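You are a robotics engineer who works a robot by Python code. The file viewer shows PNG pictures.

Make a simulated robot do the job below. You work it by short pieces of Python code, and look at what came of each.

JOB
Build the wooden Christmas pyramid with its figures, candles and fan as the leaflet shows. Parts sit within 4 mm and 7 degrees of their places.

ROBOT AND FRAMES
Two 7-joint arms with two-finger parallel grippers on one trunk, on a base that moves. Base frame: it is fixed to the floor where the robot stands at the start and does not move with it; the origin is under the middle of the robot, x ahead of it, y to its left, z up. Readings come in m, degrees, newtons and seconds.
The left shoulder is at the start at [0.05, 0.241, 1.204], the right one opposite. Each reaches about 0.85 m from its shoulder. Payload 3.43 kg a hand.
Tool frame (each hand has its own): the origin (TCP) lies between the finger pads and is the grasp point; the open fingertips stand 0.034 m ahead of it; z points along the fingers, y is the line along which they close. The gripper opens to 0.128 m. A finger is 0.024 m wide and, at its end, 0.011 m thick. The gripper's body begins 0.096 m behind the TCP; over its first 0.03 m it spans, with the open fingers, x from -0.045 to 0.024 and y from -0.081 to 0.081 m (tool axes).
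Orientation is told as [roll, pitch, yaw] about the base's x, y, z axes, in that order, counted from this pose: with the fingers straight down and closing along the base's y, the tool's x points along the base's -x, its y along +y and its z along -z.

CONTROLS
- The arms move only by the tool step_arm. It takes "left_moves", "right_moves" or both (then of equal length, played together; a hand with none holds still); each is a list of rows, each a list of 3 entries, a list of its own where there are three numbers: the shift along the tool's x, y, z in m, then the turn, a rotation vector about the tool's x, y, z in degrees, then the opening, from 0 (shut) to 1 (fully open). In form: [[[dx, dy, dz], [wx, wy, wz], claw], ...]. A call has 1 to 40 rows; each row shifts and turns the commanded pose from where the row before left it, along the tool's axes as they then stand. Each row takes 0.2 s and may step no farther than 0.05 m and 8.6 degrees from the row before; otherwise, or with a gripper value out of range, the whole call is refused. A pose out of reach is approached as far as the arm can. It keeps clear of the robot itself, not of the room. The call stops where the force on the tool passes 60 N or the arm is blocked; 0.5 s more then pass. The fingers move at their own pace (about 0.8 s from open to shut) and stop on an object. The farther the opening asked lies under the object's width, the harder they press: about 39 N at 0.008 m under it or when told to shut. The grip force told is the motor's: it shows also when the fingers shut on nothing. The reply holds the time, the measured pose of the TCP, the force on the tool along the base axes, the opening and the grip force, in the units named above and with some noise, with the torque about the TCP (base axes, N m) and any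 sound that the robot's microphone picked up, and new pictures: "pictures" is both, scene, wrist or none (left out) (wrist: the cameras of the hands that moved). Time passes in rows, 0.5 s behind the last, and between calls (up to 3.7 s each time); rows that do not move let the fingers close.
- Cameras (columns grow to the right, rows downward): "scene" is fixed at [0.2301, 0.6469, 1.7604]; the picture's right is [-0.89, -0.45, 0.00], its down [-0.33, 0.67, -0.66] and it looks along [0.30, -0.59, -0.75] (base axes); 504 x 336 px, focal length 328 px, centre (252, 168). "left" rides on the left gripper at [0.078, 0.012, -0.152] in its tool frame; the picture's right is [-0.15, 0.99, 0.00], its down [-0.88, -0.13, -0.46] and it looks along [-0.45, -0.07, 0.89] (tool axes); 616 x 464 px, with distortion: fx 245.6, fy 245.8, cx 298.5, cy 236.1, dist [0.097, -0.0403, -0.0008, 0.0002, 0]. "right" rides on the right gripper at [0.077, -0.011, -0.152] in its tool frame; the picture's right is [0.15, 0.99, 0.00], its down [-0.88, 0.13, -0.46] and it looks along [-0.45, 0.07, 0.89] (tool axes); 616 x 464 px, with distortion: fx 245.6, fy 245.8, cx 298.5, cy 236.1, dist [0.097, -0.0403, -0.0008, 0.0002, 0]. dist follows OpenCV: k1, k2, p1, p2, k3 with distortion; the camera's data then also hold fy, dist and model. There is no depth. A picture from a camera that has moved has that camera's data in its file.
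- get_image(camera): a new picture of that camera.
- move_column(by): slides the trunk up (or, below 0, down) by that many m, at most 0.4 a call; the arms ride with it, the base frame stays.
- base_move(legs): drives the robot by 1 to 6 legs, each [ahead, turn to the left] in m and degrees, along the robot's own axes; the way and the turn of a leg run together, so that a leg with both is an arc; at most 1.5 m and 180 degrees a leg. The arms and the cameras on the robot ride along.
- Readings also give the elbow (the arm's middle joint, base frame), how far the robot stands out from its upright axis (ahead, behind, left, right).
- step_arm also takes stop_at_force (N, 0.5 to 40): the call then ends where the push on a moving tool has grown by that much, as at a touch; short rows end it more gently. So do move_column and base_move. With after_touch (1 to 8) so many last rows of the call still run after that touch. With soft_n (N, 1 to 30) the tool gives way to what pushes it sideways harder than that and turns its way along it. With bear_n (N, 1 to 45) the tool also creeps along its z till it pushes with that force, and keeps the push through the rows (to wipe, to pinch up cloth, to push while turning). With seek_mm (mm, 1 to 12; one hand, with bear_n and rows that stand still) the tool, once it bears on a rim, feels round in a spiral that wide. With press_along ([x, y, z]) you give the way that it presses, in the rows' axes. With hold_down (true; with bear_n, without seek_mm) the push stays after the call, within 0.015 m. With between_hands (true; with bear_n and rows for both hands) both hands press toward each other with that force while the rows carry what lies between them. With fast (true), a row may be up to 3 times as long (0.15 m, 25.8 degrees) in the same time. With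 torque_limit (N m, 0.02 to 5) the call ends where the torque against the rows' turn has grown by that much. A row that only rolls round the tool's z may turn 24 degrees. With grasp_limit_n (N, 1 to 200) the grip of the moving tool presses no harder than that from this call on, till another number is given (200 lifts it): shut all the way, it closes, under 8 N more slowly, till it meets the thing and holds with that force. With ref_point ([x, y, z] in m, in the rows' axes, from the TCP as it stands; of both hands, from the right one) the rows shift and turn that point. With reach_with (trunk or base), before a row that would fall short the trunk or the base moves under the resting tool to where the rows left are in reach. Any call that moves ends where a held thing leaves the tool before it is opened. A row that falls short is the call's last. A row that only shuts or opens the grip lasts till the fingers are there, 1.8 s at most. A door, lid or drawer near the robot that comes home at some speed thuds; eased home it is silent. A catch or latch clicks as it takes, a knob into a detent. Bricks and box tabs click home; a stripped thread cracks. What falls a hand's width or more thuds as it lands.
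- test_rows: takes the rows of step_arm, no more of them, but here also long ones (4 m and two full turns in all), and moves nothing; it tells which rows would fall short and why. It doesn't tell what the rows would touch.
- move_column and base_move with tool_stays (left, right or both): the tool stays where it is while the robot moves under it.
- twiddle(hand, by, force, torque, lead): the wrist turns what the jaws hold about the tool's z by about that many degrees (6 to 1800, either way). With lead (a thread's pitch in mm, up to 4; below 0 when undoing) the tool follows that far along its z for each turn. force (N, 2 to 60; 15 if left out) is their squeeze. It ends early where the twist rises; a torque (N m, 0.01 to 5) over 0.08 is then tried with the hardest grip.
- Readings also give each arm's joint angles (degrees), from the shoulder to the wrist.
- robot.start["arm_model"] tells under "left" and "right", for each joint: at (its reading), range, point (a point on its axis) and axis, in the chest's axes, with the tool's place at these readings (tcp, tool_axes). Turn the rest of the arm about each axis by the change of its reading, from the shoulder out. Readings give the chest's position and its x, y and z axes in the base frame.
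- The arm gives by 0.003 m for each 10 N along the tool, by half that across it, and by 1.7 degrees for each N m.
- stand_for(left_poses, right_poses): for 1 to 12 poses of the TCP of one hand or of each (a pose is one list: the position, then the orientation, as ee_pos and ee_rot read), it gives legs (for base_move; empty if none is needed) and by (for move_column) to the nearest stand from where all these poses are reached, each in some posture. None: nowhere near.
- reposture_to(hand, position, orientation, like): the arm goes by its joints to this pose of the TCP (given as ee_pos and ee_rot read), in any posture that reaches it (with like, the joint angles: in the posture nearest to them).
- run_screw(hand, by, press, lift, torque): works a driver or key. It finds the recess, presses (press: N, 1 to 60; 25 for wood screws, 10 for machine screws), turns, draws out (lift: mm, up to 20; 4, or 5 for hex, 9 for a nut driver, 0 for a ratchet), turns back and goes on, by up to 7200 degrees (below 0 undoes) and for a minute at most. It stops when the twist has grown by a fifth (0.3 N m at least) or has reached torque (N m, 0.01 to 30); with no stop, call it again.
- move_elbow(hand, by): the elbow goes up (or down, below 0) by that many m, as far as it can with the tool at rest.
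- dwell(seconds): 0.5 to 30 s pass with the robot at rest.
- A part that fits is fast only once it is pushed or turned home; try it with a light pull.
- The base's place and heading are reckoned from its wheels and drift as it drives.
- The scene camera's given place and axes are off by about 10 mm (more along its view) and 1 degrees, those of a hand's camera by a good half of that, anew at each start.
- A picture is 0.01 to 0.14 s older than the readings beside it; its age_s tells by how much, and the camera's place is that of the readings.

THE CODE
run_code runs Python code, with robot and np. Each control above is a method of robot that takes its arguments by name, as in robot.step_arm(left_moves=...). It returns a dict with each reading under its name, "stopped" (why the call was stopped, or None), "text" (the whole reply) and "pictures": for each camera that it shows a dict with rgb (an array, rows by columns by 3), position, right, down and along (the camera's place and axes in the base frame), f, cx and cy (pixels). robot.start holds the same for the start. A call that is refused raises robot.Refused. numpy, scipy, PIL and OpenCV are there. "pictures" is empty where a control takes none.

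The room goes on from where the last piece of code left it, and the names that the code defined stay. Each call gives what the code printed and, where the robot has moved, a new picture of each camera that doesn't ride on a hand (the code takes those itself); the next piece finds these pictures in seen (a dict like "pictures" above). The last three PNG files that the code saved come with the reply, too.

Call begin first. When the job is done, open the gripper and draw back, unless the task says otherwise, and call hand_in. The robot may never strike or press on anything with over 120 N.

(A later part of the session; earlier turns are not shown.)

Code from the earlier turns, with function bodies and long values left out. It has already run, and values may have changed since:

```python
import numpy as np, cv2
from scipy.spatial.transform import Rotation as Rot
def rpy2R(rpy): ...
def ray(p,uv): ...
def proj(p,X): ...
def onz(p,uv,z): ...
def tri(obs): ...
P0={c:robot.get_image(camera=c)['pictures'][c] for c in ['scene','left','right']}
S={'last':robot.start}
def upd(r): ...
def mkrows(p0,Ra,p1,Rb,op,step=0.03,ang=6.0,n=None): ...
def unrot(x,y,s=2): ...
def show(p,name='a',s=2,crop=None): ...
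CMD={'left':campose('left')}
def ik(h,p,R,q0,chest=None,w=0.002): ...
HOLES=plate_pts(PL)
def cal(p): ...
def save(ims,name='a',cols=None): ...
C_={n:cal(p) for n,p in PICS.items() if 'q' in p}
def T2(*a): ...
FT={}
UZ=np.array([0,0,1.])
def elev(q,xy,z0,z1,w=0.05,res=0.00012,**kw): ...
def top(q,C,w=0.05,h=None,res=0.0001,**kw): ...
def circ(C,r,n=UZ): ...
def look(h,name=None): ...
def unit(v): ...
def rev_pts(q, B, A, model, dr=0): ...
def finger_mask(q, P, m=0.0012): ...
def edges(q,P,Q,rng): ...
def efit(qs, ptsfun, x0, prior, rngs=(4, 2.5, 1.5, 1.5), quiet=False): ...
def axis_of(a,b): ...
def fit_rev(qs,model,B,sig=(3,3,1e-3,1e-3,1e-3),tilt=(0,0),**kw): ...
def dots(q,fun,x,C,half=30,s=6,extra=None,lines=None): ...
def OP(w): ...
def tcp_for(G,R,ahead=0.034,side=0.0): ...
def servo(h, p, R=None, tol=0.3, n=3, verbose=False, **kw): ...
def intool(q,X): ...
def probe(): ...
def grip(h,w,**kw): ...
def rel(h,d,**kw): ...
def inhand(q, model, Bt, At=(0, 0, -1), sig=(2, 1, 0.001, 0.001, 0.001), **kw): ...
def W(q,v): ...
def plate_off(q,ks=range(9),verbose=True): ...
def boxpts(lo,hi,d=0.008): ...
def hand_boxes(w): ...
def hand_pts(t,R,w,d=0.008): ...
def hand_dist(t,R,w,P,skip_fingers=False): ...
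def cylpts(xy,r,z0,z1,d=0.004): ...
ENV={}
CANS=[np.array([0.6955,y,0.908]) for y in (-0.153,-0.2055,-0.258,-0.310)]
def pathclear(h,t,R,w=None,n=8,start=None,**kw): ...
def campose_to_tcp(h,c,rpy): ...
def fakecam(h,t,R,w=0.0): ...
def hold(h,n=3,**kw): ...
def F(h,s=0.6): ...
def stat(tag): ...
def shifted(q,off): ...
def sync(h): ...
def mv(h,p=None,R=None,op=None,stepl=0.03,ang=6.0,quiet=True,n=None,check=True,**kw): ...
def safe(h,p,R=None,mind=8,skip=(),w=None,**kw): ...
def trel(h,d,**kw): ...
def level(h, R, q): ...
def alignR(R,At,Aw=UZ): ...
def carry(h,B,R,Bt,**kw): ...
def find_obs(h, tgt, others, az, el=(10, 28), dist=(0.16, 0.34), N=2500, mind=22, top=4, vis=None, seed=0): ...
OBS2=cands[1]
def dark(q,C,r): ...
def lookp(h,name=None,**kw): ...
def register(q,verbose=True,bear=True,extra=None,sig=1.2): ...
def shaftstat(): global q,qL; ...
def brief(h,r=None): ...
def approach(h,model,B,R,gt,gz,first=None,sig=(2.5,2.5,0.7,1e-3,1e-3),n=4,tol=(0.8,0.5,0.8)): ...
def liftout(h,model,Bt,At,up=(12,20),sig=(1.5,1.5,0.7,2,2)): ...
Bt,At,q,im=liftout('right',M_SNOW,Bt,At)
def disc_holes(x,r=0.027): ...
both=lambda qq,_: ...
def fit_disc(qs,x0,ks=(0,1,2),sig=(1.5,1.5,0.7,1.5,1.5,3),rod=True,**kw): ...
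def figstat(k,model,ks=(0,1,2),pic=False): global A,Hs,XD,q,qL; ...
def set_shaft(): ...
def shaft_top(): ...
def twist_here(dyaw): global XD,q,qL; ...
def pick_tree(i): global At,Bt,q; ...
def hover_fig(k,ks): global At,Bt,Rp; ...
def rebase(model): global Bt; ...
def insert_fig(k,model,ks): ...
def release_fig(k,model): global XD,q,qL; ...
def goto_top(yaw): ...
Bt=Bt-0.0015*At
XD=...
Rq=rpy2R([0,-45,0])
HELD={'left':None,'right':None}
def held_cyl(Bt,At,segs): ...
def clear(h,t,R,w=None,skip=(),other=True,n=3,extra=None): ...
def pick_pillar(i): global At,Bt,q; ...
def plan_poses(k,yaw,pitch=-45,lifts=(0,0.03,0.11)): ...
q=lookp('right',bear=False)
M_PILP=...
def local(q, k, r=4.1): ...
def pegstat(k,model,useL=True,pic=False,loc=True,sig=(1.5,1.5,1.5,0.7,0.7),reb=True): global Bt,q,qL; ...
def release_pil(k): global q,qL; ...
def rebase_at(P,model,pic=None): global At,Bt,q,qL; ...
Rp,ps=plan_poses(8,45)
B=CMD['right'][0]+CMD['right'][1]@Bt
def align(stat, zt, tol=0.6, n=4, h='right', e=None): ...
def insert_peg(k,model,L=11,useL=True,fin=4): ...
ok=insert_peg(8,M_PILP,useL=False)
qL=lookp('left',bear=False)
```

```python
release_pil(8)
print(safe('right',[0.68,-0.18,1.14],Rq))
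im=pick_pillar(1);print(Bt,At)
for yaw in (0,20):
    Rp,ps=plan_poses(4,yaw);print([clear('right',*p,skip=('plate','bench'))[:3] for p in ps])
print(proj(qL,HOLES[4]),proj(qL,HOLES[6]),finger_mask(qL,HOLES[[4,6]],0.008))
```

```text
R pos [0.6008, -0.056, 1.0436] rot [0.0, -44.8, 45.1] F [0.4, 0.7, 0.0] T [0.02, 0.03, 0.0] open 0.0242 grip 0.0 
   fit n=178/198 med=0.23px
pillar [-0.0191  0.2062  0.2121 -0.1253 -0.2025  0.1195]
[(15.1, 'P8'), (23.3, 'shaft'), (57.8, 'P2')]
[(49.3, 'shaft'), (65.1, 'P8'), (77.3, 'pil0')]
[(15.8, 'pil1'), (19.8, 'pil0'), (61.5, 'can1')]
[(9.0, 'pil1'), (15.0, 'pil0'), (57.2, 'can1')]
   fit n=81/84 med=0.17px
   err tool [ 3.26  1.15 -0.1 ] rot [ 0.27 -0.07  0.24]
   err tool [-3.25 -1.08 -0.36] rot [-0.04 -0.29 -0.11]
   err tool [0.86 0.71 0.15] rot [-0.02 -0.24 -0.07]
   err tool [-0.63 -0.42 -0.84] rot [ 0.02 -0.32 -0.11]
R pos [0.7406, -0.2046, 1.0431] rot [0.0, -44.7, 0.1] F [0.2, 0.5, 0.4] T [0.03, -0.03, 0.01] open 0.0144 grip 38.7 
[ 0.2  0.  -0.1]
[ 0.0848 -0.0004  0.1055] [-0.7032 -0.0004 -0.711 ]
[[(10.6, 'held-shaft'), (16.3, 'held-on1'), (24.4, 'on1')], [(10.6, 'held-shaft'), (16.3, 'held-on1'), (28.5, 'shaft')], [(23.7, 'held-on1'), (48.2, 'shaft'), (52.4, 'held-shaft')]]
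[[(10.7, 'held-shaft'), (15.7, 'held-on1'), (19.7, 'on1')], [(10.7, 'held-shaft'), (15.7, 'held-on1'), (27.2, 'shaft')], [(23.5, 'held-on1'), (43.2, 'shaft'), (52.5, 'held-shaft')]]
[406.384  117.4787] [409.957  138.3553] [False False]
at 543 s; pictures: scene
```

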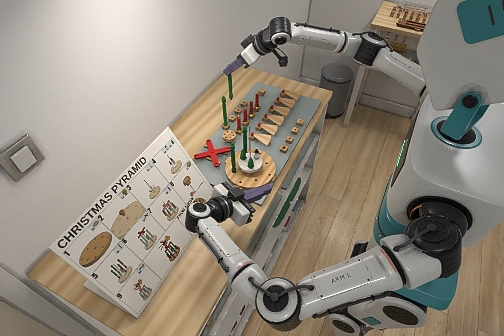

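```python
Rp,ps=plan_poses(6,10)
B=CMD['right'][0]+CMD['right'][1]@Bt
print(carry('right',[0.69,B[1],1.02],CMD['right'][1],Bt))
print(carry('right',[0.53,-0.14,1.02],Rp,Bt))
print(carry('right',HOLES[6]+[-0.012,-0.012,0.06],Rp,Bt))
print(carry('right',HOLES[6]+[-0.002,-0.002,0.025],Rp,Bt,mind=7,stepl=0.015))
e=pegstat(6,M_PILP,True,True)
ok=insert_peg(6,M_PILP);print(ok)
```

```text
[(17.8, 'held-can1'), (35.5, 'held-pil0'), (43.2, 'held-can0')]
[(23.9, 'held-can1'), (42.7, 'held-can0'), (57.1, 'held-can2')]
[(32.9, 'held-on2'), (35.8, 'held-shaft'), (47.2, 'held-plate')]
[(12.2, 'held-plate'), (13.6, 'held-shaft'), (19.3, 'held-on2')]
part-hole [-1.9  -4.24 24.17  0.09  0.81  0.11] pred [-2.78 -4.65 23.85] [0.18 0.32] F [-0.5  0.9 -0.2]
part-hole [-1.91 -4.19 24.28  0.04  0.32  0.14] pred [-1.75 -4.37 24.27] [0.18 0.32] F [-0.1  0.9 -0.1]
part-hole [ 1.34  1.1  15.25 -0.02  0.28  0.18] pred [ 1.19  1.02 15.44] [0.14 0.28] F [0.1 0.6 0.7]
part-hole [-0.51 -0.06 13.32  0.08  0.4   0.17] pred [-0.35  0.05 13.15] [0.18 0.28] F [-0.3  0.  -0.2]
R pos [0.5136, -0.0486, 1.0495] rot [-0.3, -44.5, 10.4] F [0.2, 0.0, 0.2] T [0.0, 0.04, 0.03] open 0.0144 grip 38.8 
part-hole [ 0.45 -0.02  7.01  0.15  0.4   0.16] pred [0.52 0.01 7.03] [0.16 0.29] F [-0.9 -0.6 -1.1]
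R pos [0.5128, -0.0484, 1.0426] rot [-0.4, -44.5, 10.4] F [-0.5, -0.6, 1.6] T [-0.02, -0.02, 0.0] open 0.0144 grip 39.1 
part-hole [-0.12 -0.03  0.3   0.01  0.38  0.15] pred [-0.14 -0.06  0.64] [0.03 0.34] F [-0.6  0.1  2.2]
True
at 563 s; pictures: scene, b.png
```

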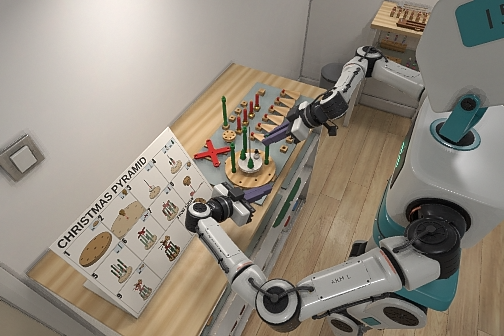

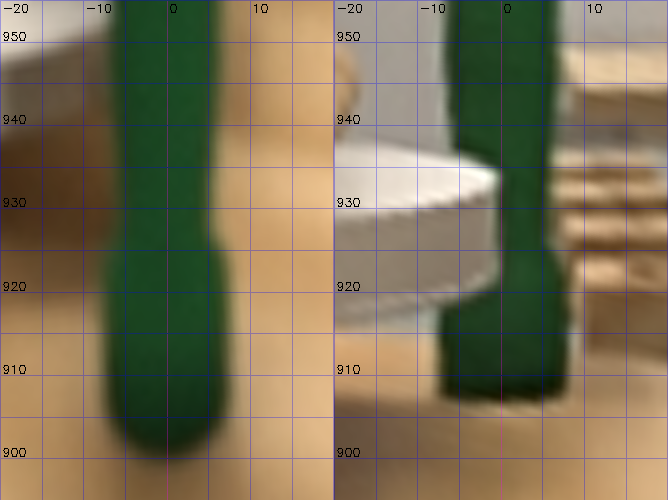

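```python
release_pil(6)
print(safe('right',[0.56,-0.13,1.16],Rq))
print(safe('right',[0.67,-0.155,1.12],Rq))
im=pick_pillar(0);print(Bt,At)
Rp,ps=plan_poses(4,5)
B=CMD['right'][0]+CMD['right'][1]@Bt
print(carry('right',[0.69,B[1]-0.005,1.02],CMD['right'][1],Bt))
print(carry('right',[0.51,-0.13,1.03],Rp,Bt))
print(carry('right',[0.49,-0.05,1.03],Rp,Bt))
print(carry('right',[0.505,0.04,1.03],Rp,Bt))
print(carry('right',HOLES[4]+[-0.003,0.003,0.025],Rp,Bt,mind=7,stepl=0.015))
e=pegstat(4,M_PILP,True,True)
```

```text
R pos [0.5132, -0.0482, 1.0424] rot [-0.4, -44.8, 10.4] F [0.1, 1.0, 0.0] T [0.0, 0.01, 0.0] open 0.0245 grip 0.1 
   fit n=191/198 med=0.24px
pillar [ 0.418   0.2224  0.1483 -0.0691 -0.0518  0.1614]
[(13.8, 'P6'), (32.7, 'shaft'), (69.0, 'P8')]
[(48.2, 'shaft'), (67.2, 'P6'), (94.2, 'P8')]
[(70.5, 'pil0'), (91.7, 'P8'), (100.2, 'shaft')]
[(15.8, 'pil0'), (61.4, 'can0'), (63.4, 'can1')]
[(9.0, 'pil0'), (56.9, 'can0'), (59.1, 'can1')]
   fit n=82/84 med=0.18px
   err tool [0.54 1.14 1.43] rot [-0.07 -0.18  0.29]
   err tool [ 0.72 -1.16 -3.11] rot [ 0.27  0.02 -0.09]
   err tool [-1.46  0.03  0.23] rot [ 0.24 -0.02 -0.12]
R pos [0.7393, -0.1538, 1.0425] rot [-0.3, -45.0, 0.3] F [0.5, -0.3, 0.1] T [0.01, 0.01, -0.02] open 0.0142 grip 39.2 
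[ 0.2  0.  -0.6]
[0.0844 0.0005 0.1062] [-0.7068 -0.0042 -0.7074]
[(18.0, 'held-can0'), (42.4, 'held-can1'), (83.5, 'held-hub')]
[(24.9, 'held-can0'), (49.9, 'held-can1'), (68.7, 'held-P6')]
[(20.1, 'held-P6'), (65.3, 'held-on2'), (82.2, 'held-shaft')]
[(19.2, 'held-P6'), (44.5, 'held-on1'), (58.7, 'held-on2')]
[(12.2, 'held-plate'), (14.8, 'held-shaft'), (20.3, 'held-on1')]
part-hole [-0.67  2.68 23.41  0.07 -0.33  0.24] pred [-1.17  2.38 23.65] [0.25 0.1 ] F [-0.3  0.5 -0.4]
at 591 s; pictures: scene, b.png
```

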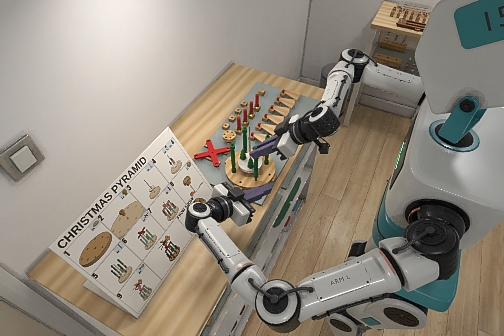

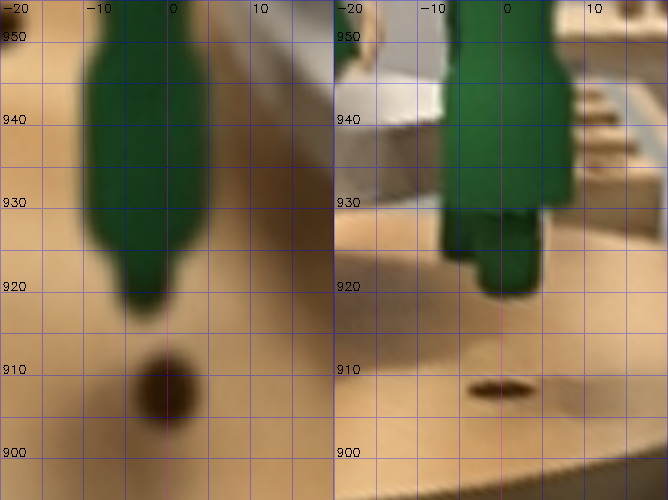

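```python
ok=insert_peg(4,M_PILP);print(ok)
if ok:
    release_pil(4)
    print(safe('right',[0.55,-0.02,1.17],[0,-25,0],op=OP(0.07)))
    q=lookp('right','x1',bear=False);show(q,'a')
XC=FT['cross']
save([top(C_[n],XC,0.13,res=0.00022) for n in ['cL14','cL10']] if 'cL14' in C_ else [],'b')
```

```text
part-hole [-0.72  2.57 23.39  0.06 -0.35  0.25] pred [-0.72  2.56 23.43] [0.21 0.1 ] F [0.  0.6 0.5]
part-hole [-1.37 -0.41 15.48  0.09 -0.46  0.84] pred [-1.97 -0.16 15.1 ] [0.35 0.12] F [ 0.2 -0.1 -0.6]
part-hole [-0.17  0.78 13.22  0.15 -0.3   0.22] pred [ 0.55  0.57 13.39] [0.24 0.07] F [-1.1  0.5  0. ]
part-hole [ 0.26 -0.39 15.02  0.18 -0.23  0.2 ] pred [ 0.44 -0.3  15.25] [0.29 0.07] F [-0.4  0.7  0.8]
R pos [0.5108, 0.0359, 1.0512] rot [-0.3, -44.7, 5.3] F [-0.2, 0.6, 0.2] T [0.0, 0.01, 0.01] open 0.0142 grip 38.7 
part-hole [ 0.35 -0.44  8.38  0.18 -0.37  0.21] pred [ 0.28 -0.59  8.3 ] [0.19 0.03] F [-0.4  1.3 -0.6]
R pos [0.5103, 0.0367, 1.0432] rot [-0.4, -44.8, 5.5] F [-0.2, -0.5, 0.2] T [-0.01, -0.01, -0.03] open 0.0142 grip 39.0 STOP stopped in row 11 (right hand): the force on the tool changed by as much as was asked; the
part-hole [ 0.33 -0.24  0.36  0.18 -0.4   0.24] pred [ 0.18 -0.43  0.18] [0.26 0.05] F [-0.2 -0.5 -0.1]
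True
R pos [0.5114, 0.0372, 1.0445] rot [0.0, -45.1, 5.2] F [-0.2, 0.3, -0.2] T [-0.02, -0.01, 0.01] open 0.0242 grip 0.1 
   fit n=178/198 med=0.22px
pillar [ 0.1041 -0.2068  0.1298 -0.0354 -0.135   0.2275]
[(16.6, 'P4'), (31.7, 'shaft'), (58.8, 'P6')]
[(40.1, 'shaft'), (74.0, 'P4'), (75.3, 'P6')]
   reg right [5, 7] [-0.0032  1.381   0.4193 -0.4249]
at 616 s; pictures: scene, a.png, b.png
```

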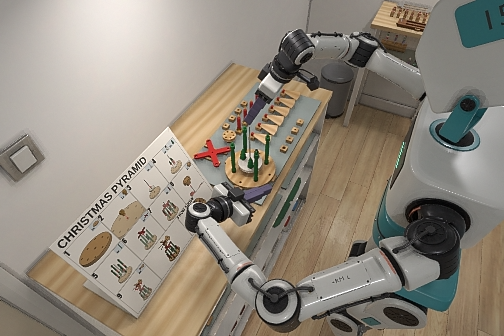

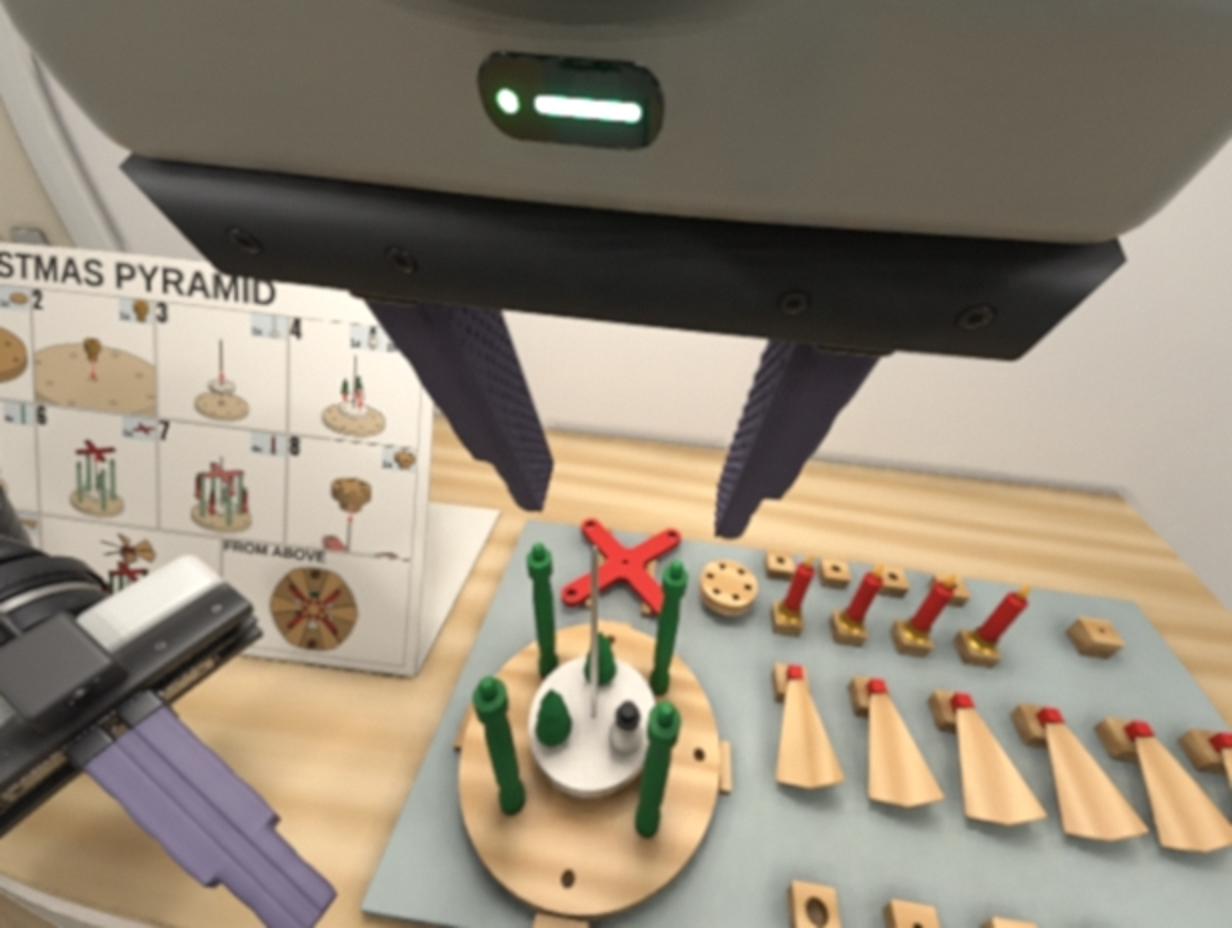

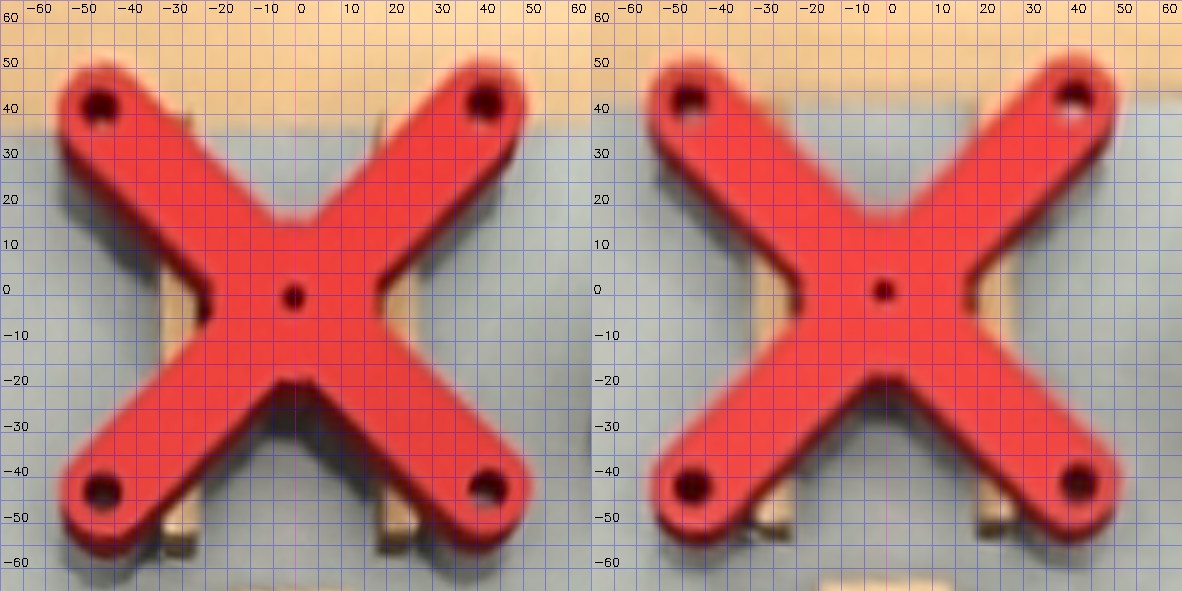

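```python
h2=lambda x,y:((x+0.5)/2-0.5,(y+0.5)/2-0.5)
print('cabinet foot',tri([(P0['left'],h2(865,240)),(P0['right'],h2(950,347))]),onz(P0['left'],h2(865,240),0),onz(P0['right'],h2(502,288),0))
print('shelf',tri([(P0['left'],h2(1075,260)),(P0['right'],h2(1180,433))]))
print('bench corner',tri([(P0['left'],h2(24,482)),(P0['right'],h2(364,385))]))
for z in (0.0,0.1,0.2): print('wheel front',z,onz(P0['left'],h2(470,103),z),onz(P0['left'],h2(660,66),z),onz(P0['right'],h2(785,142),z),onz(P0['right'],h2(955,166),z))
Rv=rpy2R([0,0,90]);P=lambda p,r:list(map(float,p))+list(map(float,r))
print(robot.stand_for(right_poses=[P([0.723,-0.003,0.929],[0,0,90]),P([0.723,-0.003,1.14],[0,0,90]),P([0.642,-0.004,0.985],[0,0,180]),P([0.708,-0.1,0.94],[0,0,60])])['text'])
for b in (0.09,0.11,0.13):
    ch=np.array(S['last']['chest position'])+[b,0,0]
    print(b,[ (lambda s:(s[0].round().tolist(),round(s[1],1)))(ik('right',np.array([0.723,-0.003,0.895])-0.034*rpy2R([0,pt,90])[:,2],[0,pt,90],[100,10,-95,50,95,-85,-30],ch)) for pt in (0,-15)])
```

```text
cabinet foot (array([ 0.4701,  0.7028, -0.143 ]), [1.4, 1.4]) [0.452  0.6363 0.    ] [ 0.4685 -0.6025  0.    ]
shelf (array([0.4705, 0.6962, 0.5165]), [1.5, 1.5])
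bench corner (array([ 0.4577, -0.5967,  0.8721]), [1.1, 1.1])
wheel front 0.0 [ 0.0581 -0.2264  0.    ] [0.0561 0.1807 0.    ] [0.0716 0.0176 0.    ] [0.0667 0.4138 0.    ]
wheel front 0.1 [ 0.0759 -0.2083  0.1   ] [0.0741 0.1683 0.1   ] [ 0.0859 -0.0117  0.1   ] [0.0813 0.3557 0.1   ]
wheel front 0.2 [ 0.0937 -0.1902  0.2   ] [0.0921 0.1559 0.2   ] [ 0.1002 -0.0409  0.2   ] [0.096  0.2976 0.2   ]
legs: [[0.15, 0.0], [0.0, 30.0]]
by: 0.0
0.09 [([87.0, -19.0, -100.0, 7.0, 99.0, -82.0, -64.0], np.float64(12.2)), ([85.0, -8.0, -89.0, 16.0, 101.0, -80.0, -67.0], np.float64(0.0))]
0.11 [([86.0, -19.0, -98.0, 7.0, 96.0, -85.0, -63.0], np.float64(1.3)), ([85.0, 2.0, -91.0, 37.0, 100.0, -77.0, -56.0], np.float64(0.0))]
0.13 [([88.0, -7.0, -97.0, 34.0, 95.0, -84.0, -49.0], np.float64(0.0)), ([85.0, 7.0, -92.0, 49.0, 99.0, -76.0, -50.0], np.float64(0.0))]
at 616 s; pictures: scene
```

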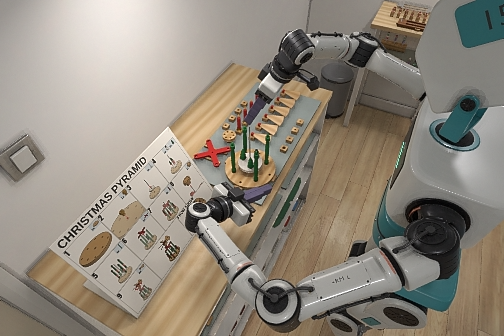

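```python
sc=P0['scene']
for nm,uv,zs in [('wheel L front',(327,315),(0.1,0.2)),('wheel R front',(346,262),(0.1,0.2)),('teal front-left',(381,285),(0.3,0.5,0.7)),('chest front',(386,190),(0.9,1.1,1.2))]:
    print(nm,[onz(sc,uv,z) for z in zs])
# left camera looking along -y: front-most rays of trunk parts, cut with y=0 and y=0.15
qq=fakecam('left',*OBS2)
for uv in [(960,348),(1043,633),(1050,850),(905,285)]:
    o,d=ray(qq,unrot(*uv));print(uv,[o+d*(y-o[1])/d[1] for y in (0.0,-0.1,-0.2)])
print(S['last']['stands out'],S['last']['left_elbow'],S['last']['right_elbow'])
```

```text
wheel L front [array([0.1372, 0.0198, 0.1   ]), array([0.1428, 0.0576, 0.2   ])]
wheel R front [array([ 0.1305, -0.2891,  0.1   ]), array([ 0.1365, -0.2327,  0.2   ])]
teal front-left [array([-0.0297, -0.1385,  0.3   ]), array([ 0.0059, -0.0309,  0.5   ]), array([0.0415, 0.0767, 0.7   ])]
chest front [array([ 0.1302, -0.1458,  0.9   ]), array([0.1534, 0.0385, 1.1   ]), array([0.165 , 0.1306, 1.2   ])]
(960, 348) [array([0.2785, 0.    , 1.0245]), array([ 0.1407, -0.1   ,  1.057 ]), array([ 0.0029, -0.2   ,  1.0895])]
(1043, 633) [array([0.2696, 0.    , 0.9006]), array([ 0.1261, -0.1   ,  0.854 ]), array([-0.0174, -0.2   ,  0.8074])]
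(1050, 850) [array([0.2932, 0.    , 0.8255]), array([ 0.1648, -0.1   ,  0.7309]), array([ 0.0364, -0.2   ,  0.6362])]
(905, 285) [array([0.3024, 0.    , 1.0537]), array([ 0.1799, -0.1   ,  1.1049]), array([ 0.0574, -0.2   ,  1.1561])]
[0.589, 0.28, 0.508, 0.348] [0.2663, 0.4405, 1.1171] [0.3526, -0.2783, 1.2707]
at 616 s; pictures: none, as the robot has not moved
```

```python
print(safe('right',[0.56,-0.08,1.2],[0,-10,20]))
print(safe('left',CMD['left'][0]+[-0.01,0.05,0.05],[0,-60,-100]))
q0=lookp('right',bear=False)
r=upd(robot.base_move(legs=[[0.15,0]],tool_stays='both'));print(r['text'])
sync('left');sync('right')
q=look('right','m1');show(q,'a',1)
```

```text
[(45.1, 'shaft'), (92.4, 'P4'), (92.8, 'P6')]
[(48.7, 'bench'), (59.6, 'leaflet'), (76.3, 'P4')]
   reg right [1, 3, 5, 7] [ 1.2348  0.0133 -0.5018 -0.6721]
t: 622.9
left_ee_pos: [0.4481, 0.1757, 1.0365]
left_ee_rot: [0.7, -59.7, -100.2]
left_wrist_force: [1.1, -0.3, 0.2]
left_wrist_torque: [0.0, -0.01, 0.0]
left_opening: 0.0
left_finger_force: 31.0
left_joint angles: [67.6, 85.2, -76.9, 124.9, 142.0, -60.8, -80.2]
left_elbow: [0.2417, 0.5491, 1.193]
right_ee_pos: [0.5591, -0.0748, 1.1995]
right_ee_rot: [0.0, -10.2, 20.0]
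right_wrist_force: [0.4, -0.1, -0.1]
right_wrist_torque: [-0.02, -0.01, -0.03]
right_opening: 0.0697
right_finger_force: 0.0
right_joint angles: [109.0, 25.9, -69.7, 100.3, 104.3, -108.8, 59.5]
right_elbow: [0.4661, -0.3572, 1.3061]
trunk travel left (down, up): [-0.375, 0.026]
robot x, y, heading: [0.1505, 0.002, 0.2]
stands out: [0.443, 0.28, 0.611, 0.425]
chest position: [0.1484, 0.0007, 1.2039]
chest axes: [[1.0, 0.0057, 0.0], [-0.0057, 1.0, 0.0], [0.0, 0.0, 1.0]]
at 624 s; pictures: scene, a.png
```

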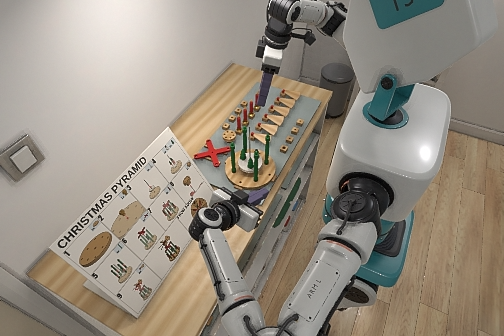

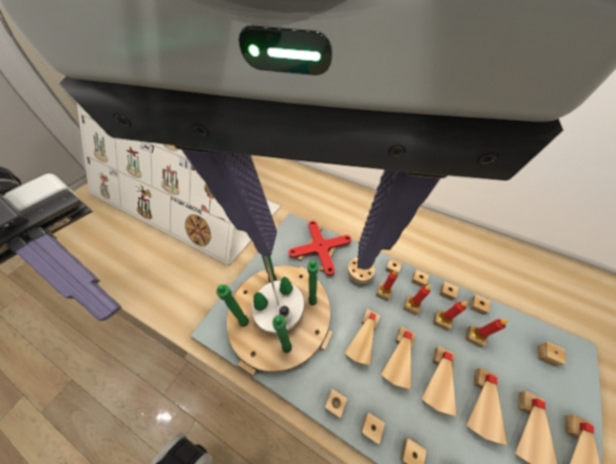

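```python
def RZ(a): return Rot.from_euler('z',a,degrees=True).as_matrix()
def line_pts(q,A,B,n):
    P=A+np.linspace(0,1,n)[:,None]*(B-A);nn=np.cross(B-A,q['position']-P);nn/=np.linalg.norm(nn,axis=1,keepdims=True);return P,P+0.0005*nn
def cat(L): return np.vstack([l[0] for l in L]),np.vstack([l[1] for l in L])
def cross_pts(q,C,Rm,face=0.0,centre=True,edges_=True,rh=4.0,hw=0.0098):
    # C: centre of the top face, Rm: its axes (arms on the diagonals)
    L=[];A=Rm[:,2];C=C+face*A
    for a in (45,135,225,315):
        u=Rm@RZ(a)[:,0];v=Rm@RZ(a)[:,1]
        L.append(rev_pts(q,C+0.06*u,A,{'rims':[(0,rh,0,360)],'ds':1.2}))
        if edges_:
            for sg in (1,-1): L.append(line_pts(q,C+0.022*u+sg*hw*v,C+0.058*u+sg*hw*v,8))
    if centre: L.append(rev_pts(q,C,A,{'rims':[(0,2.5,0,360)],'ds':1.2}))
    return cat(L)
def rot3(a,b,yaw): return Rot.from_rotvec(np.radians([-b,a,0])).as_matrix()@RZ(yaw)
fc=lambda q,x:cross_pts(q,x[:3]/1000,rot3(*x[3:6]))
old=[register(C_[n],False,False) for n in ['cL10','cL14','cL3','cL5','cR9','cR3','cR14']]
XX=efit(old,fc,[722.8,-3,910.2,0,0,0.5],[2,2,1.5,1e-3,1e-3,1.5]);print('cross',XX)
M_HUB={'rims':[(0,25,0,360),(-13,25,-70,70)],'ds':2.5}
xh,fh=fit_rev(old,M_HUB,[0.7079,-0.0996,0.9216],sig=(2,2,1.5,1e-3,1e-3));print('hub',xh);HUB=xh[:3]/1000
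M_CAN={'limbs':[(16,7,56,7)],'rims':[(60,6.5,100,260)],'ds':2}
for i in range(4):
    x,fun=fit_rev([C_[n] for n in ['p1','d1','sR0','sR3','cL2','cL4','cL6','cL7','cL1','cR4','cR2']],M_CAN,[0.693+0.0005*i,CANS[i][1],0.908],sig=(3,3,1.5,1e-3,1e-3));print(x);CANS[i]=x[:3]/1000
save([dots(old[1],fc,XX,XX[:3]/1000,60,4),dots(old[1],fh,xh,HUB,30,8),elev(C_['cL1'],CANS[2],0.895,0.991,0.04,0.0002),elev(C_['d1'],CANS[2],0.895,0.991,0.04,0.0002)],'a')
```

```text
fit n=1043/1099 med=0.19px
cross [722.6249  -2.7097 910.3276  -0.       0.       0.5799]
   fit n=445/602 med=0.18px
hub [707.0044 -98.8625 922.6102   0.       0.       0.0339]
   fit n=406/539 med=0.33px
[ 694.1839 -152.8145  909.4119    0.       -0.       -0.3022]
   fit n=423/539 med=0.25px
[ 694.7082 -204.9888  908.8213   -0.       -0.       -0.2181]
   fit n=402/539 med=0.27px
[ 695.1908 -256.7493  908.9193    0.        0.       -0.2869]
   fit n=283/539 med=0.21px
[ 695.7765 -308.7675  909.0093   -0.       -0.       -0.3886]
at 624 s; pictures: a.png
```

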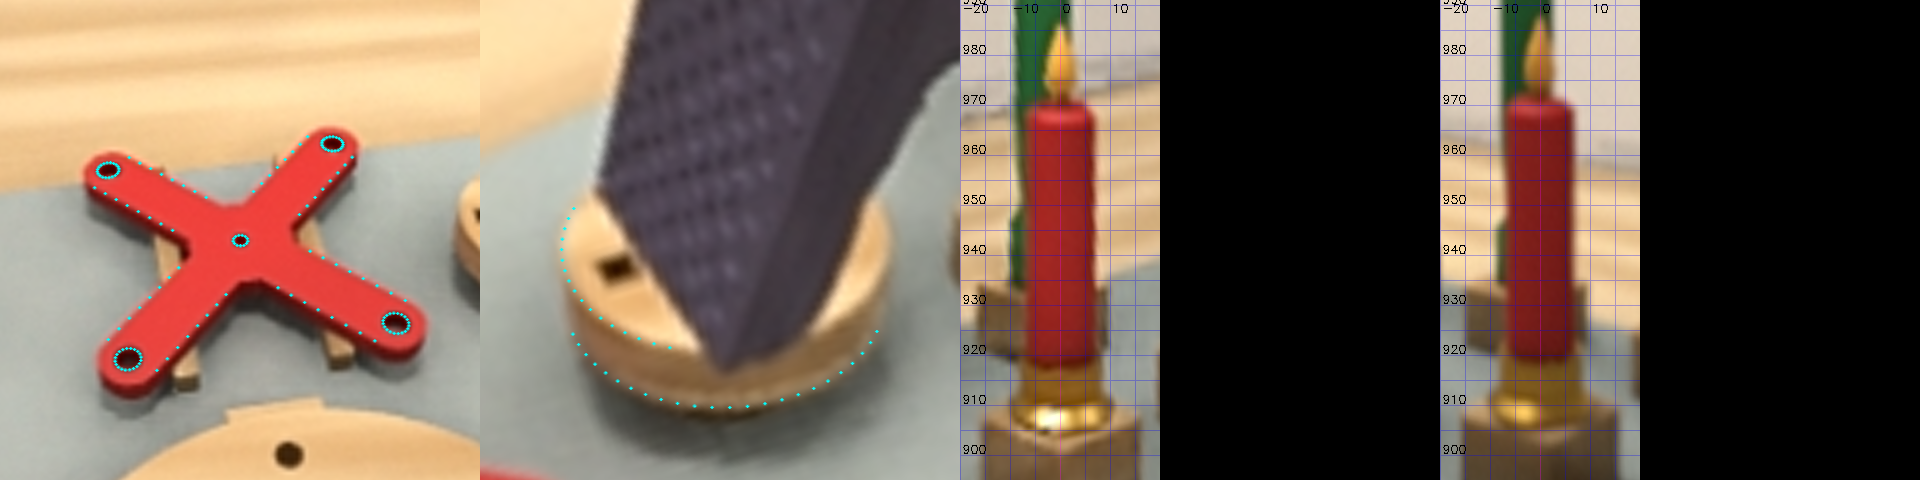

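```python
for i in range(4): ENV[f'can{i}']=cylpts(CANS[i],0.008,0.908,0.987)
ENV['hub']=cylpts(HUB,0.025,0.888,0.923)
new=[look('right')]
print(safe('right',[0.67,-0.08,1.16],[0,-5,80]));new.append(look('right'))
print(safe('right',[0.70,-0.04,1.08],[0,0,90],op=OP(0.07)));new.append(look('right'))
print(safe('right',[0.723,-0.003,1.0],[0,0,90]));new.append(look('right'));print(S['last']['right_joint angles'])
def scene_pts(q,x):
    Rz=RZ(x[3]);f=lambda P:HOLES[0]+Rz@(P-HOLES[0])+x[:3]/1000
    L=[rev_pts(q,f(HOLES[0]),UZ,{'rims':[(0,88,0,360)],'ds':6})]+[rev_pts(q,f(HOLES[k]),UZ,{'rims':[(0,4.1,0,360)],'ds':1.5}) for k in (1,3,5,7)]
    L.append(cross_pts(q,f(XX[:3]/1000),RZ(XX[5]+x[3])));L.append(rev_pts(q,f(HUB),UZ,M_HUB))
    return cat(L)
for qq in new: print(efit([qq],scene_pts,np.zeros(4),[5,5,1.5,0.7],rngs=(7,5,3,2,1.5)))
xt=efit(new,scene_pts,np.zeros(4),[5,5,1.5,0.7],rngs=(7,5,3,2,1.5));print(xt)
save([dots(qq,scene_pts,xt,[0.66,-0.02,0.91],(110,80),3) for qq in new],'a',2)
```

```text
[(59.6, 'shaft'), (79.8, 'P8'), (105.0, 'P6')]
[(35.1, 'P8'), (71.5, 'shaft'), (71.8, 'P2')]
[(36.0, 'P8'), (52.8, 'P2'), (55.0, 'cross')]
[92.9, -1.0, -88.7, 47.1, 91.2, -92.7, -41.5]
   fit n=359/403 med=0.26px
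[ 0.5805  1.4801 -0.1794 -0.0718]
   fit n=333/403 med=0.20px
[-0.5849  1.2315 -0.0048 -0.0041]
   fit n=335/403 med=0.20px
[ 1.5162  1.7059 -0.6269 -0.0357]
   fit n=332/403 med=0.26px
[0.9347 1.2821 0.1318 0.0554]
   fit n=1364/1612 med=0.36px
[ 0.8216  1.4823 -0.3703  0.0101]
at 632 s; pictures: scene, a.png
```

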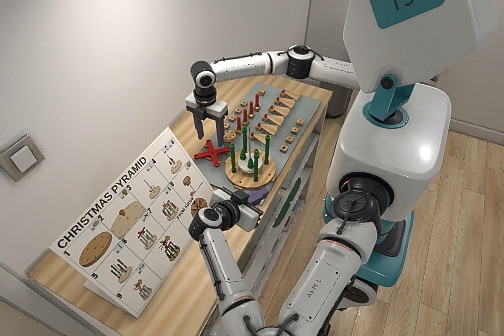

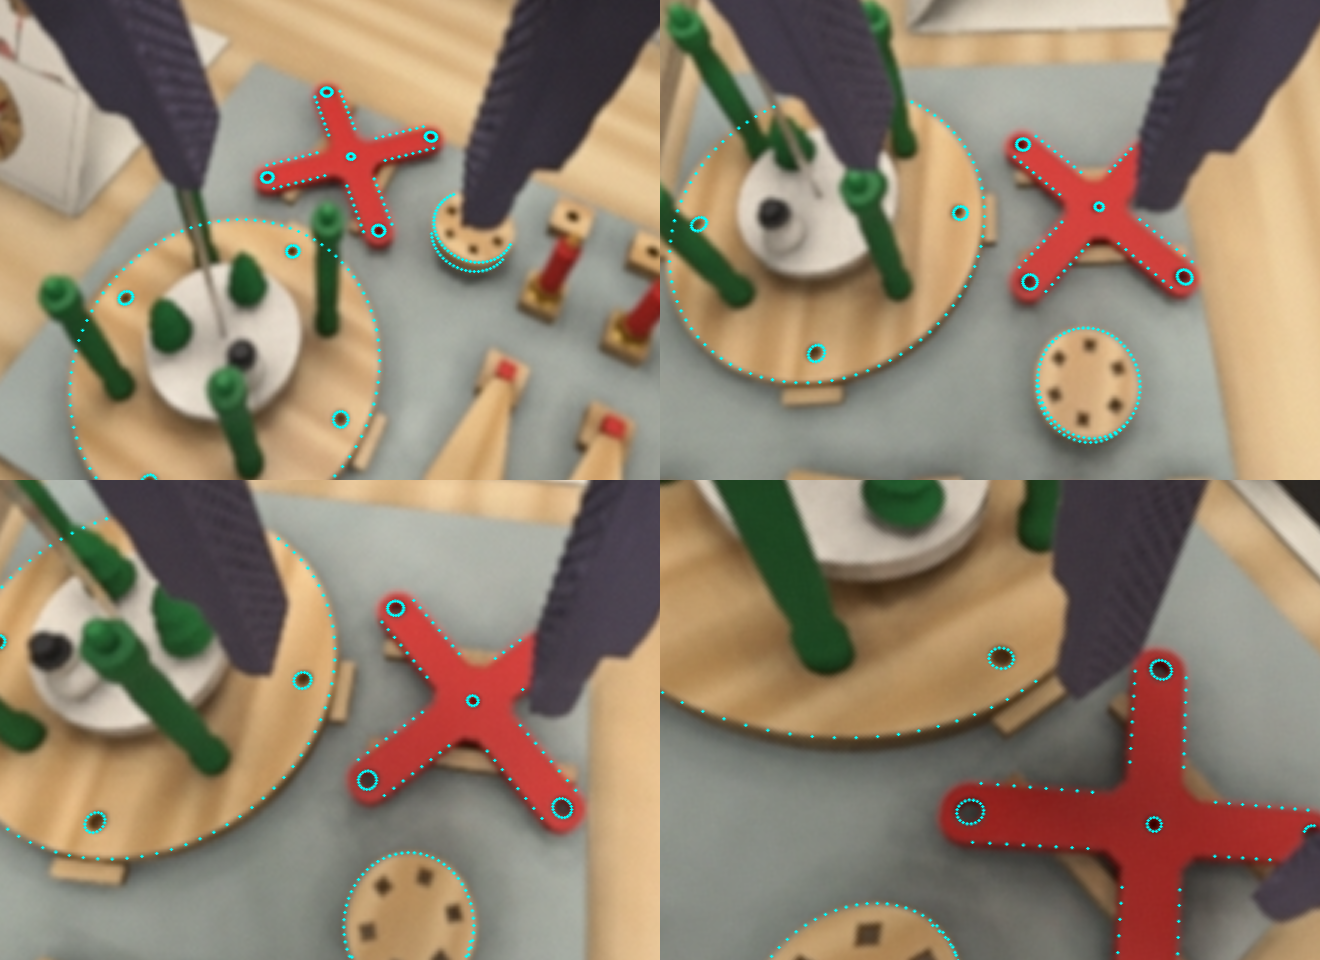

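```python
Rv=rpy2R([0,0,90+XX[5]]);XC=XX[:3]/1000
def cross_meas(q,x0,sig=(2.5,2.5,0.7,1e-3,1e-3,1),**kw): return efit([q],fc,x0,sig,**kw)
def cross_err(zt):
    q=look('right');x=cross_meas(q,XX,quiet=True);e=intool(q,x[:3]/1000)-[0,0,zt];a=level('right',rpy2R([0,0,90+x[5]]),q);print('err',e*1000,a);return e,a,x,q
print(safe('right',XC+[0,0,0.034+0.012],Rv,op=OP(0.066)))
e,a,x,q=cross_err(0.046)
mv('right',CMD['right'][0]+CMD['right'][1]@e,Rot.from_rotvec(np.radians(a)).as_matrix()@CMD['right'][1])
r=rel('right',[0,0,-26],stepl=0.005,stop_at_force=4,quiet=False)
e,a,x,q=cross_err(0.020)
if np.abs(e).max()>0.0008:
    mv('right',CMD['right'][0]+0.8*CMD['right'][1]@e,stop_at_force=4);e,a,x,q=cross_err(0.020)
grip('right',0.0,grasp_limit_n=30);print(F('right'))
e,a,x,q=cross_err(0.020)
r=rel('right',[0,0,20],stepl=0.004,stop_at_force=8,quiet=False)
Ct=e+[0,0,0.020];Rt=q['T'][1].T@rot3(*x[3:6])
def cross_inhand(qs,sig=(1,1,1,1.5,1.5,1)):
    def geo(x): return Ct+x[:3]/1000,Rt@rot3(*x[3:6])
    def fun(qq,x):
        c,Rm=geo(x);t,R=qq['T'];return cross_pts(qq,t+R@c,R@Rm)
    x=efit(qs,fun,np.zeros(6),sig);return geo(x),x,fun
q=look('right');(c,Rm),x,fun=cross_inhand([q]);print(c,x)
save([dots(q,fun,x,W(q,c),(100,80),4)],'a')
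```

```text
[(11.3, 'cross'), (24.4, 'plate'), (27.4, 'P2')]
err [ 1.6585 -0.2683  0.6251] [-0.0631  0.3395  0.1337]
R pos [0.7233, -0.0038, 0.9297] rot [0.1, 0.1, 90.4] F [0.1, 0.6, 0.5] T [-0.02, 0.0, 0.02] open 0.0658 grip 0.1 
err [-2.0045 -0.7724  0.3121] [ 0.1034 -0.1359  0.1371]
err [-1.5682  0.1525  0.4479] [ 0.1751 -0.1659  0.1448]
R pos [0.7234, -0.005, 0.9296] rot [0.1, 0.1, 90.4] F [-0.1, -0.1, 0.6] T [-0.01, 0.0, -0.02] open 0.0507 grip 25.3 
[0.1 0.1 1.1]
err [ 0.0603 -0.0322 -0.3793] [ 0.1713 -0.1644  0.0166]
R pos [0.7235, -0.0024, 0.9491] rot [0.1, 0.1, 90.4] F [0.5, 0.3, -1.0] T [0.0, 0.0, -0.02] open 0.0506 grip 25.2 
   fit n=93/157 med=0.22px
[ 0.0002 -0.      0.0194] [ 0.122   0.0069 -0.1765 -0.7366  0.5519 -0.1337]
at 641 s; pictures: scene, a.png
```

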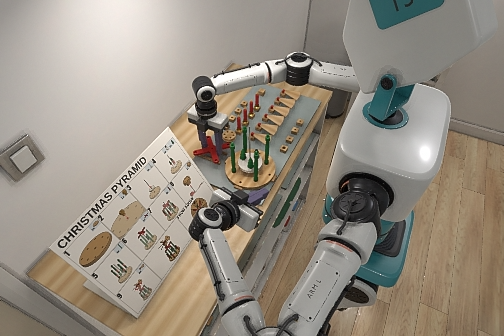

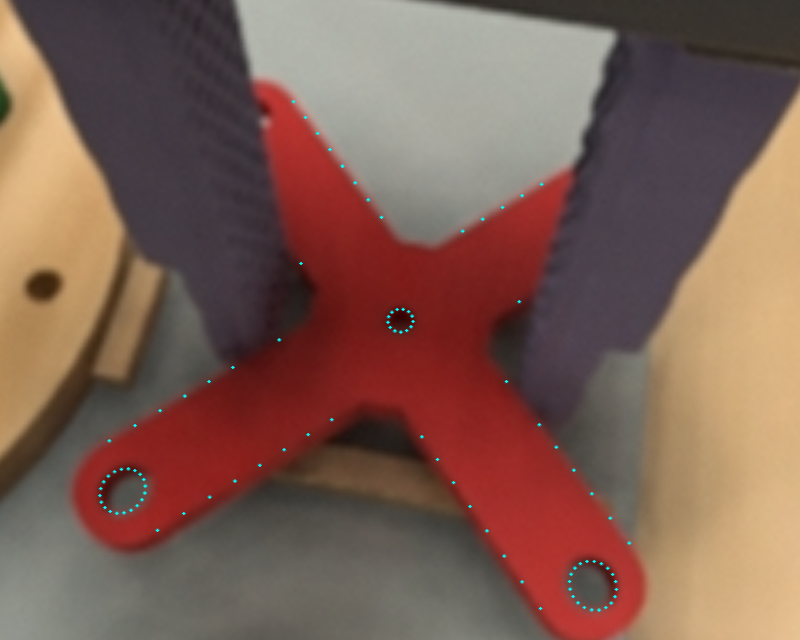

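```python
Ct=np.array([0.0001,0,0.0195]);del ENV['cross']
ENV['rails']=np.vstack([boxpts([0.67,y-0.004,0.888],[0.765,y+0.004,0.9],0.005) for y in (0.021,-0.027)])
P=[]
for a in (45,135,225,315): P.append(boxpts([0,-0.01,-0.01],[0.07,0.01,0],0.004)@RZ(a).T)
HELD['right']=np.vstack(P)@Rt.T+Ct
print(carry('right',[0.723,-0.004,1.135],Rv,Ct))
print(carry('right',[0.66,0.02,1.135],Rv,Ct))
def find_obs(h,tgt,others,az,el=(10,28),dist=(0.16,0.34),N=2500,mind=22,top=4,vis=None,seed=0,pitch=(-85,-40),dyaw=45,extra=None,umax=50):
    rs=np.random.RandomState(seed);tgt=np.array(tgt,float);c=[]
    E=np.vstack([hand_pts(t,R,w,0.015) for t,R,w in others]+[P[::2] for P in ENV.values()]+([extra] if extra is not None else []));sh=np.array([0.05,0.241 if h=='left' else -0.241,0])+S['last']['chest position']
    for i in range(N):
        a=np.radians(rs.uniform(*az));e=np.radians(rs.uniform(*el));d=rs.uniform(*dist)
        cam=tgt+d*np.array([np.cos(e)*np.cos(a),np.cos(e)*np.sin(a),np.sin(e)])
        rpy=[0,rs.uniform(*pitch),np.degrees(a)-180+rs.uniform(-dyaw,dyaw)];t,R=campose_to_tcp(h,cam,rpy)
        dw=np.linalg.norm(t-0.236*R[:,2]-sh)
        if not 0.24<dw<0.58: continue
        q=fakecam(h,t,R);V=np.vstack([tgt]+([vis] if vis is not None else []));uv=np.atleast_2d(proj(q,V))
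        if ((V-cam)@q['along']<0.05).any() or uv[:,0].min()<umax or uv[:,0].max()>616-umax or uv[:,1].min()<30 or uv[:,1].max()>285 or finger_mask(q,V,0.014).any(): continue
        ex=unit(np.cross(tgt-cam,UZ));res=np.linalg.norm(proj(q,tgt+0.001*ex)-uv[0]);c.append((-res,t,R,cam,rpy,np.degrees(a)))
    c.sort(key=lambda v:v[0]);out=[];tried=0
    for r_,t,R,cam,rpy,a in c:
        if hand_dist(t,R,0.0,E).min()<mind/1000: continue
        los=cam+np.linspace(0,0.88,20)[:,None]*(tgt-cam)
        if min(hand_dist(*o,los).min() for o in others)<0.003: continue
        rows=mkrows(*CMD[h],t,R,0,0.1,15);tried+=1
        if tried>60: break
        if 'every row is in reach' not in robot.test_rows(**{h+'_moves':rows})['text']: continue
        print('px/mm',round(-r_,2),'bearing',round(a),'cam',cam,'rpy',np.round(rpy),pathclear(h,t,R,0.0)[:2]);out.append((t,R))
        if len(out)>=top: break
    return out
C0=np.r_[HOLES[0][:2],0]
ps=[(C0+[0,0,z]-Rv@Ct,Rv,0.066) for z in (1.048,1.08,1.13)]
ex=np.vstack([HELD['right']@Rv.T+p[0] for p in ps])
cands=find_obs('left',C0+[0,0,1.098],ps,(115,170),(-16,-7),dist=(0.14,0.3),extra=ex,vis=np.array([C0+[0,0,1.04],C0+[0,0,1.115]]),N=5000,pitch=(-95,-55))
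```

```text
[(27.6, 'held-hub'), (33.9, 'P2'), (36.7, 'rails')]
[(45.0, 'held-shaft'), (70.2, 'held-leaflet'), (76.2, 'held-P8')]
px/mm 2.71 bearing 121 cam [0.4732 0.1544 1.0703] rpy [  0. -79. -99.] [(66.7, 'P4'), (68.8, 'otherheld')]
px/mm 2.71 bearing 125 cam [0.4585 0.151  1.0643] rpy [  0. -77. -96.] [(66.5, 'P4'), (78.8, 'otherheld')]
px/mm 2.54 bearing 119 cam [0.4812 0.1493 1.069 ] rpy [  0. -80. -96.] [(57.7, 'otherheld'), (57.9, 'P4')]
px/mm 2.46 bearing 125 cam [0.4442 0.1692 1.0535] rpy [  0. -74. -96.] [(72.7, 'P4'), (96.2, 'otherheld')]
at 644 s; pictures: scene
```

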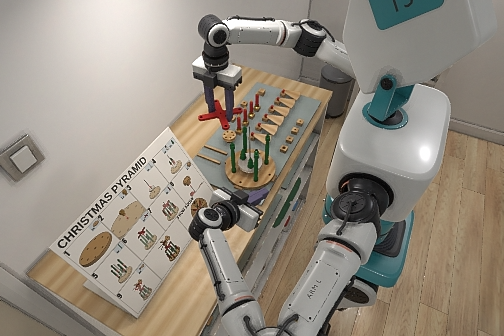

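```python
print(safe('left',*cands[1]));print(S['last']['left_joint angles'],S['last']['left_elbow'])
M_PTOP={'limbs':[(117,7.8,128,7.8),(132,3.6,138.5,3.6),(70,6.8,85,6.4),(85,6.4,106,5.5)],'rims':[(129.7,7.8,65,115),(129.7,7.8,245,295)],'ds':2}
def reg_top(q,ks=(2,4,6,8),plate=False,verbose=True):
    def fun(qq,x):
        L=[rev_pts(qq,HOLES[k]+x[:3]/1000,UZ,M_PTOP) for k in ks]
        if plate: L+=[rev_pts(qq,HOLES[0]+x[:3]/1000,UZ,{'rims':[(0,88,0,360)],'ds':5})]
        return cat(L)
    x=efit([q],fun,np.zeros(3),[1.5,1.5,1.0],quiet=not verbose)
    if verbose: print('   regtop',q['cam'],x)
    return shifted(q,x/1000)
qL=reg_top(look('left'));q=reg_top(look('right'),plate=True)
M_ROD={'limbs':[(70,2,158,2)],'ds':2.5}
def rod_fit(qs,zmax=158,zmin=70):
    fun=lambda qq,x:rev_pts(qq,np.r_[HOLES[0][:2]+x[3:5]/1000,0.9383],axis_of(x[0],x[1]),{'limbs':[(zmin,2,zmax,2)],'ds':2.5},x[2]/1000)
    x=efit(qs,fun,np.r_[XD[3:5],0,(XD[:2]/1000-HOLES[0][:2])*1000],[1.5,1.5,0.2,0.3,0.3],rngs=(6,4,2,1.5));XD[3:5]=x[:2];XD[:2]=HOLES[0][:2]*1000+x[3:5];XD[2]=938.3;return x,fun
x,fun=rod_fit([q,qL]);print(x,(shaft_top()-HOLES[0])*1000)
save([dots(q,fun,x,shaft_top()-[0,0,0.04],(60,70),4),dots(qL,fun,x,shaft_top()-[0,0,0.03],(120,140),2),elev(qL,shaft_top(),1.08,1.11,0.02,0.00006)],'a')
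```

```text
[(66.7, 'P4'), (78.8, 'otherheld'), (85.7, 'P6')]
[69.1, 60.8, -78.7, 135.7, 132.8, -27.1, -57.2] [0.3545, 0.5055, 1.1474]
   fit n=103/232 med=0.62px
   regtop left [ 3.4759 -2.3723 -0.4213]
   fit n=246/342 med=0.15px
   regtop right [ 0.4545  1.302  -0.6687]
   fit n=125/140 med=0.19px
[ 0.8739 -0.2297 -0.0219  1.5435  0.2247] [  3.9839  -0.4166 190.0903]
at 647 s; pictures: scene, a.png
```

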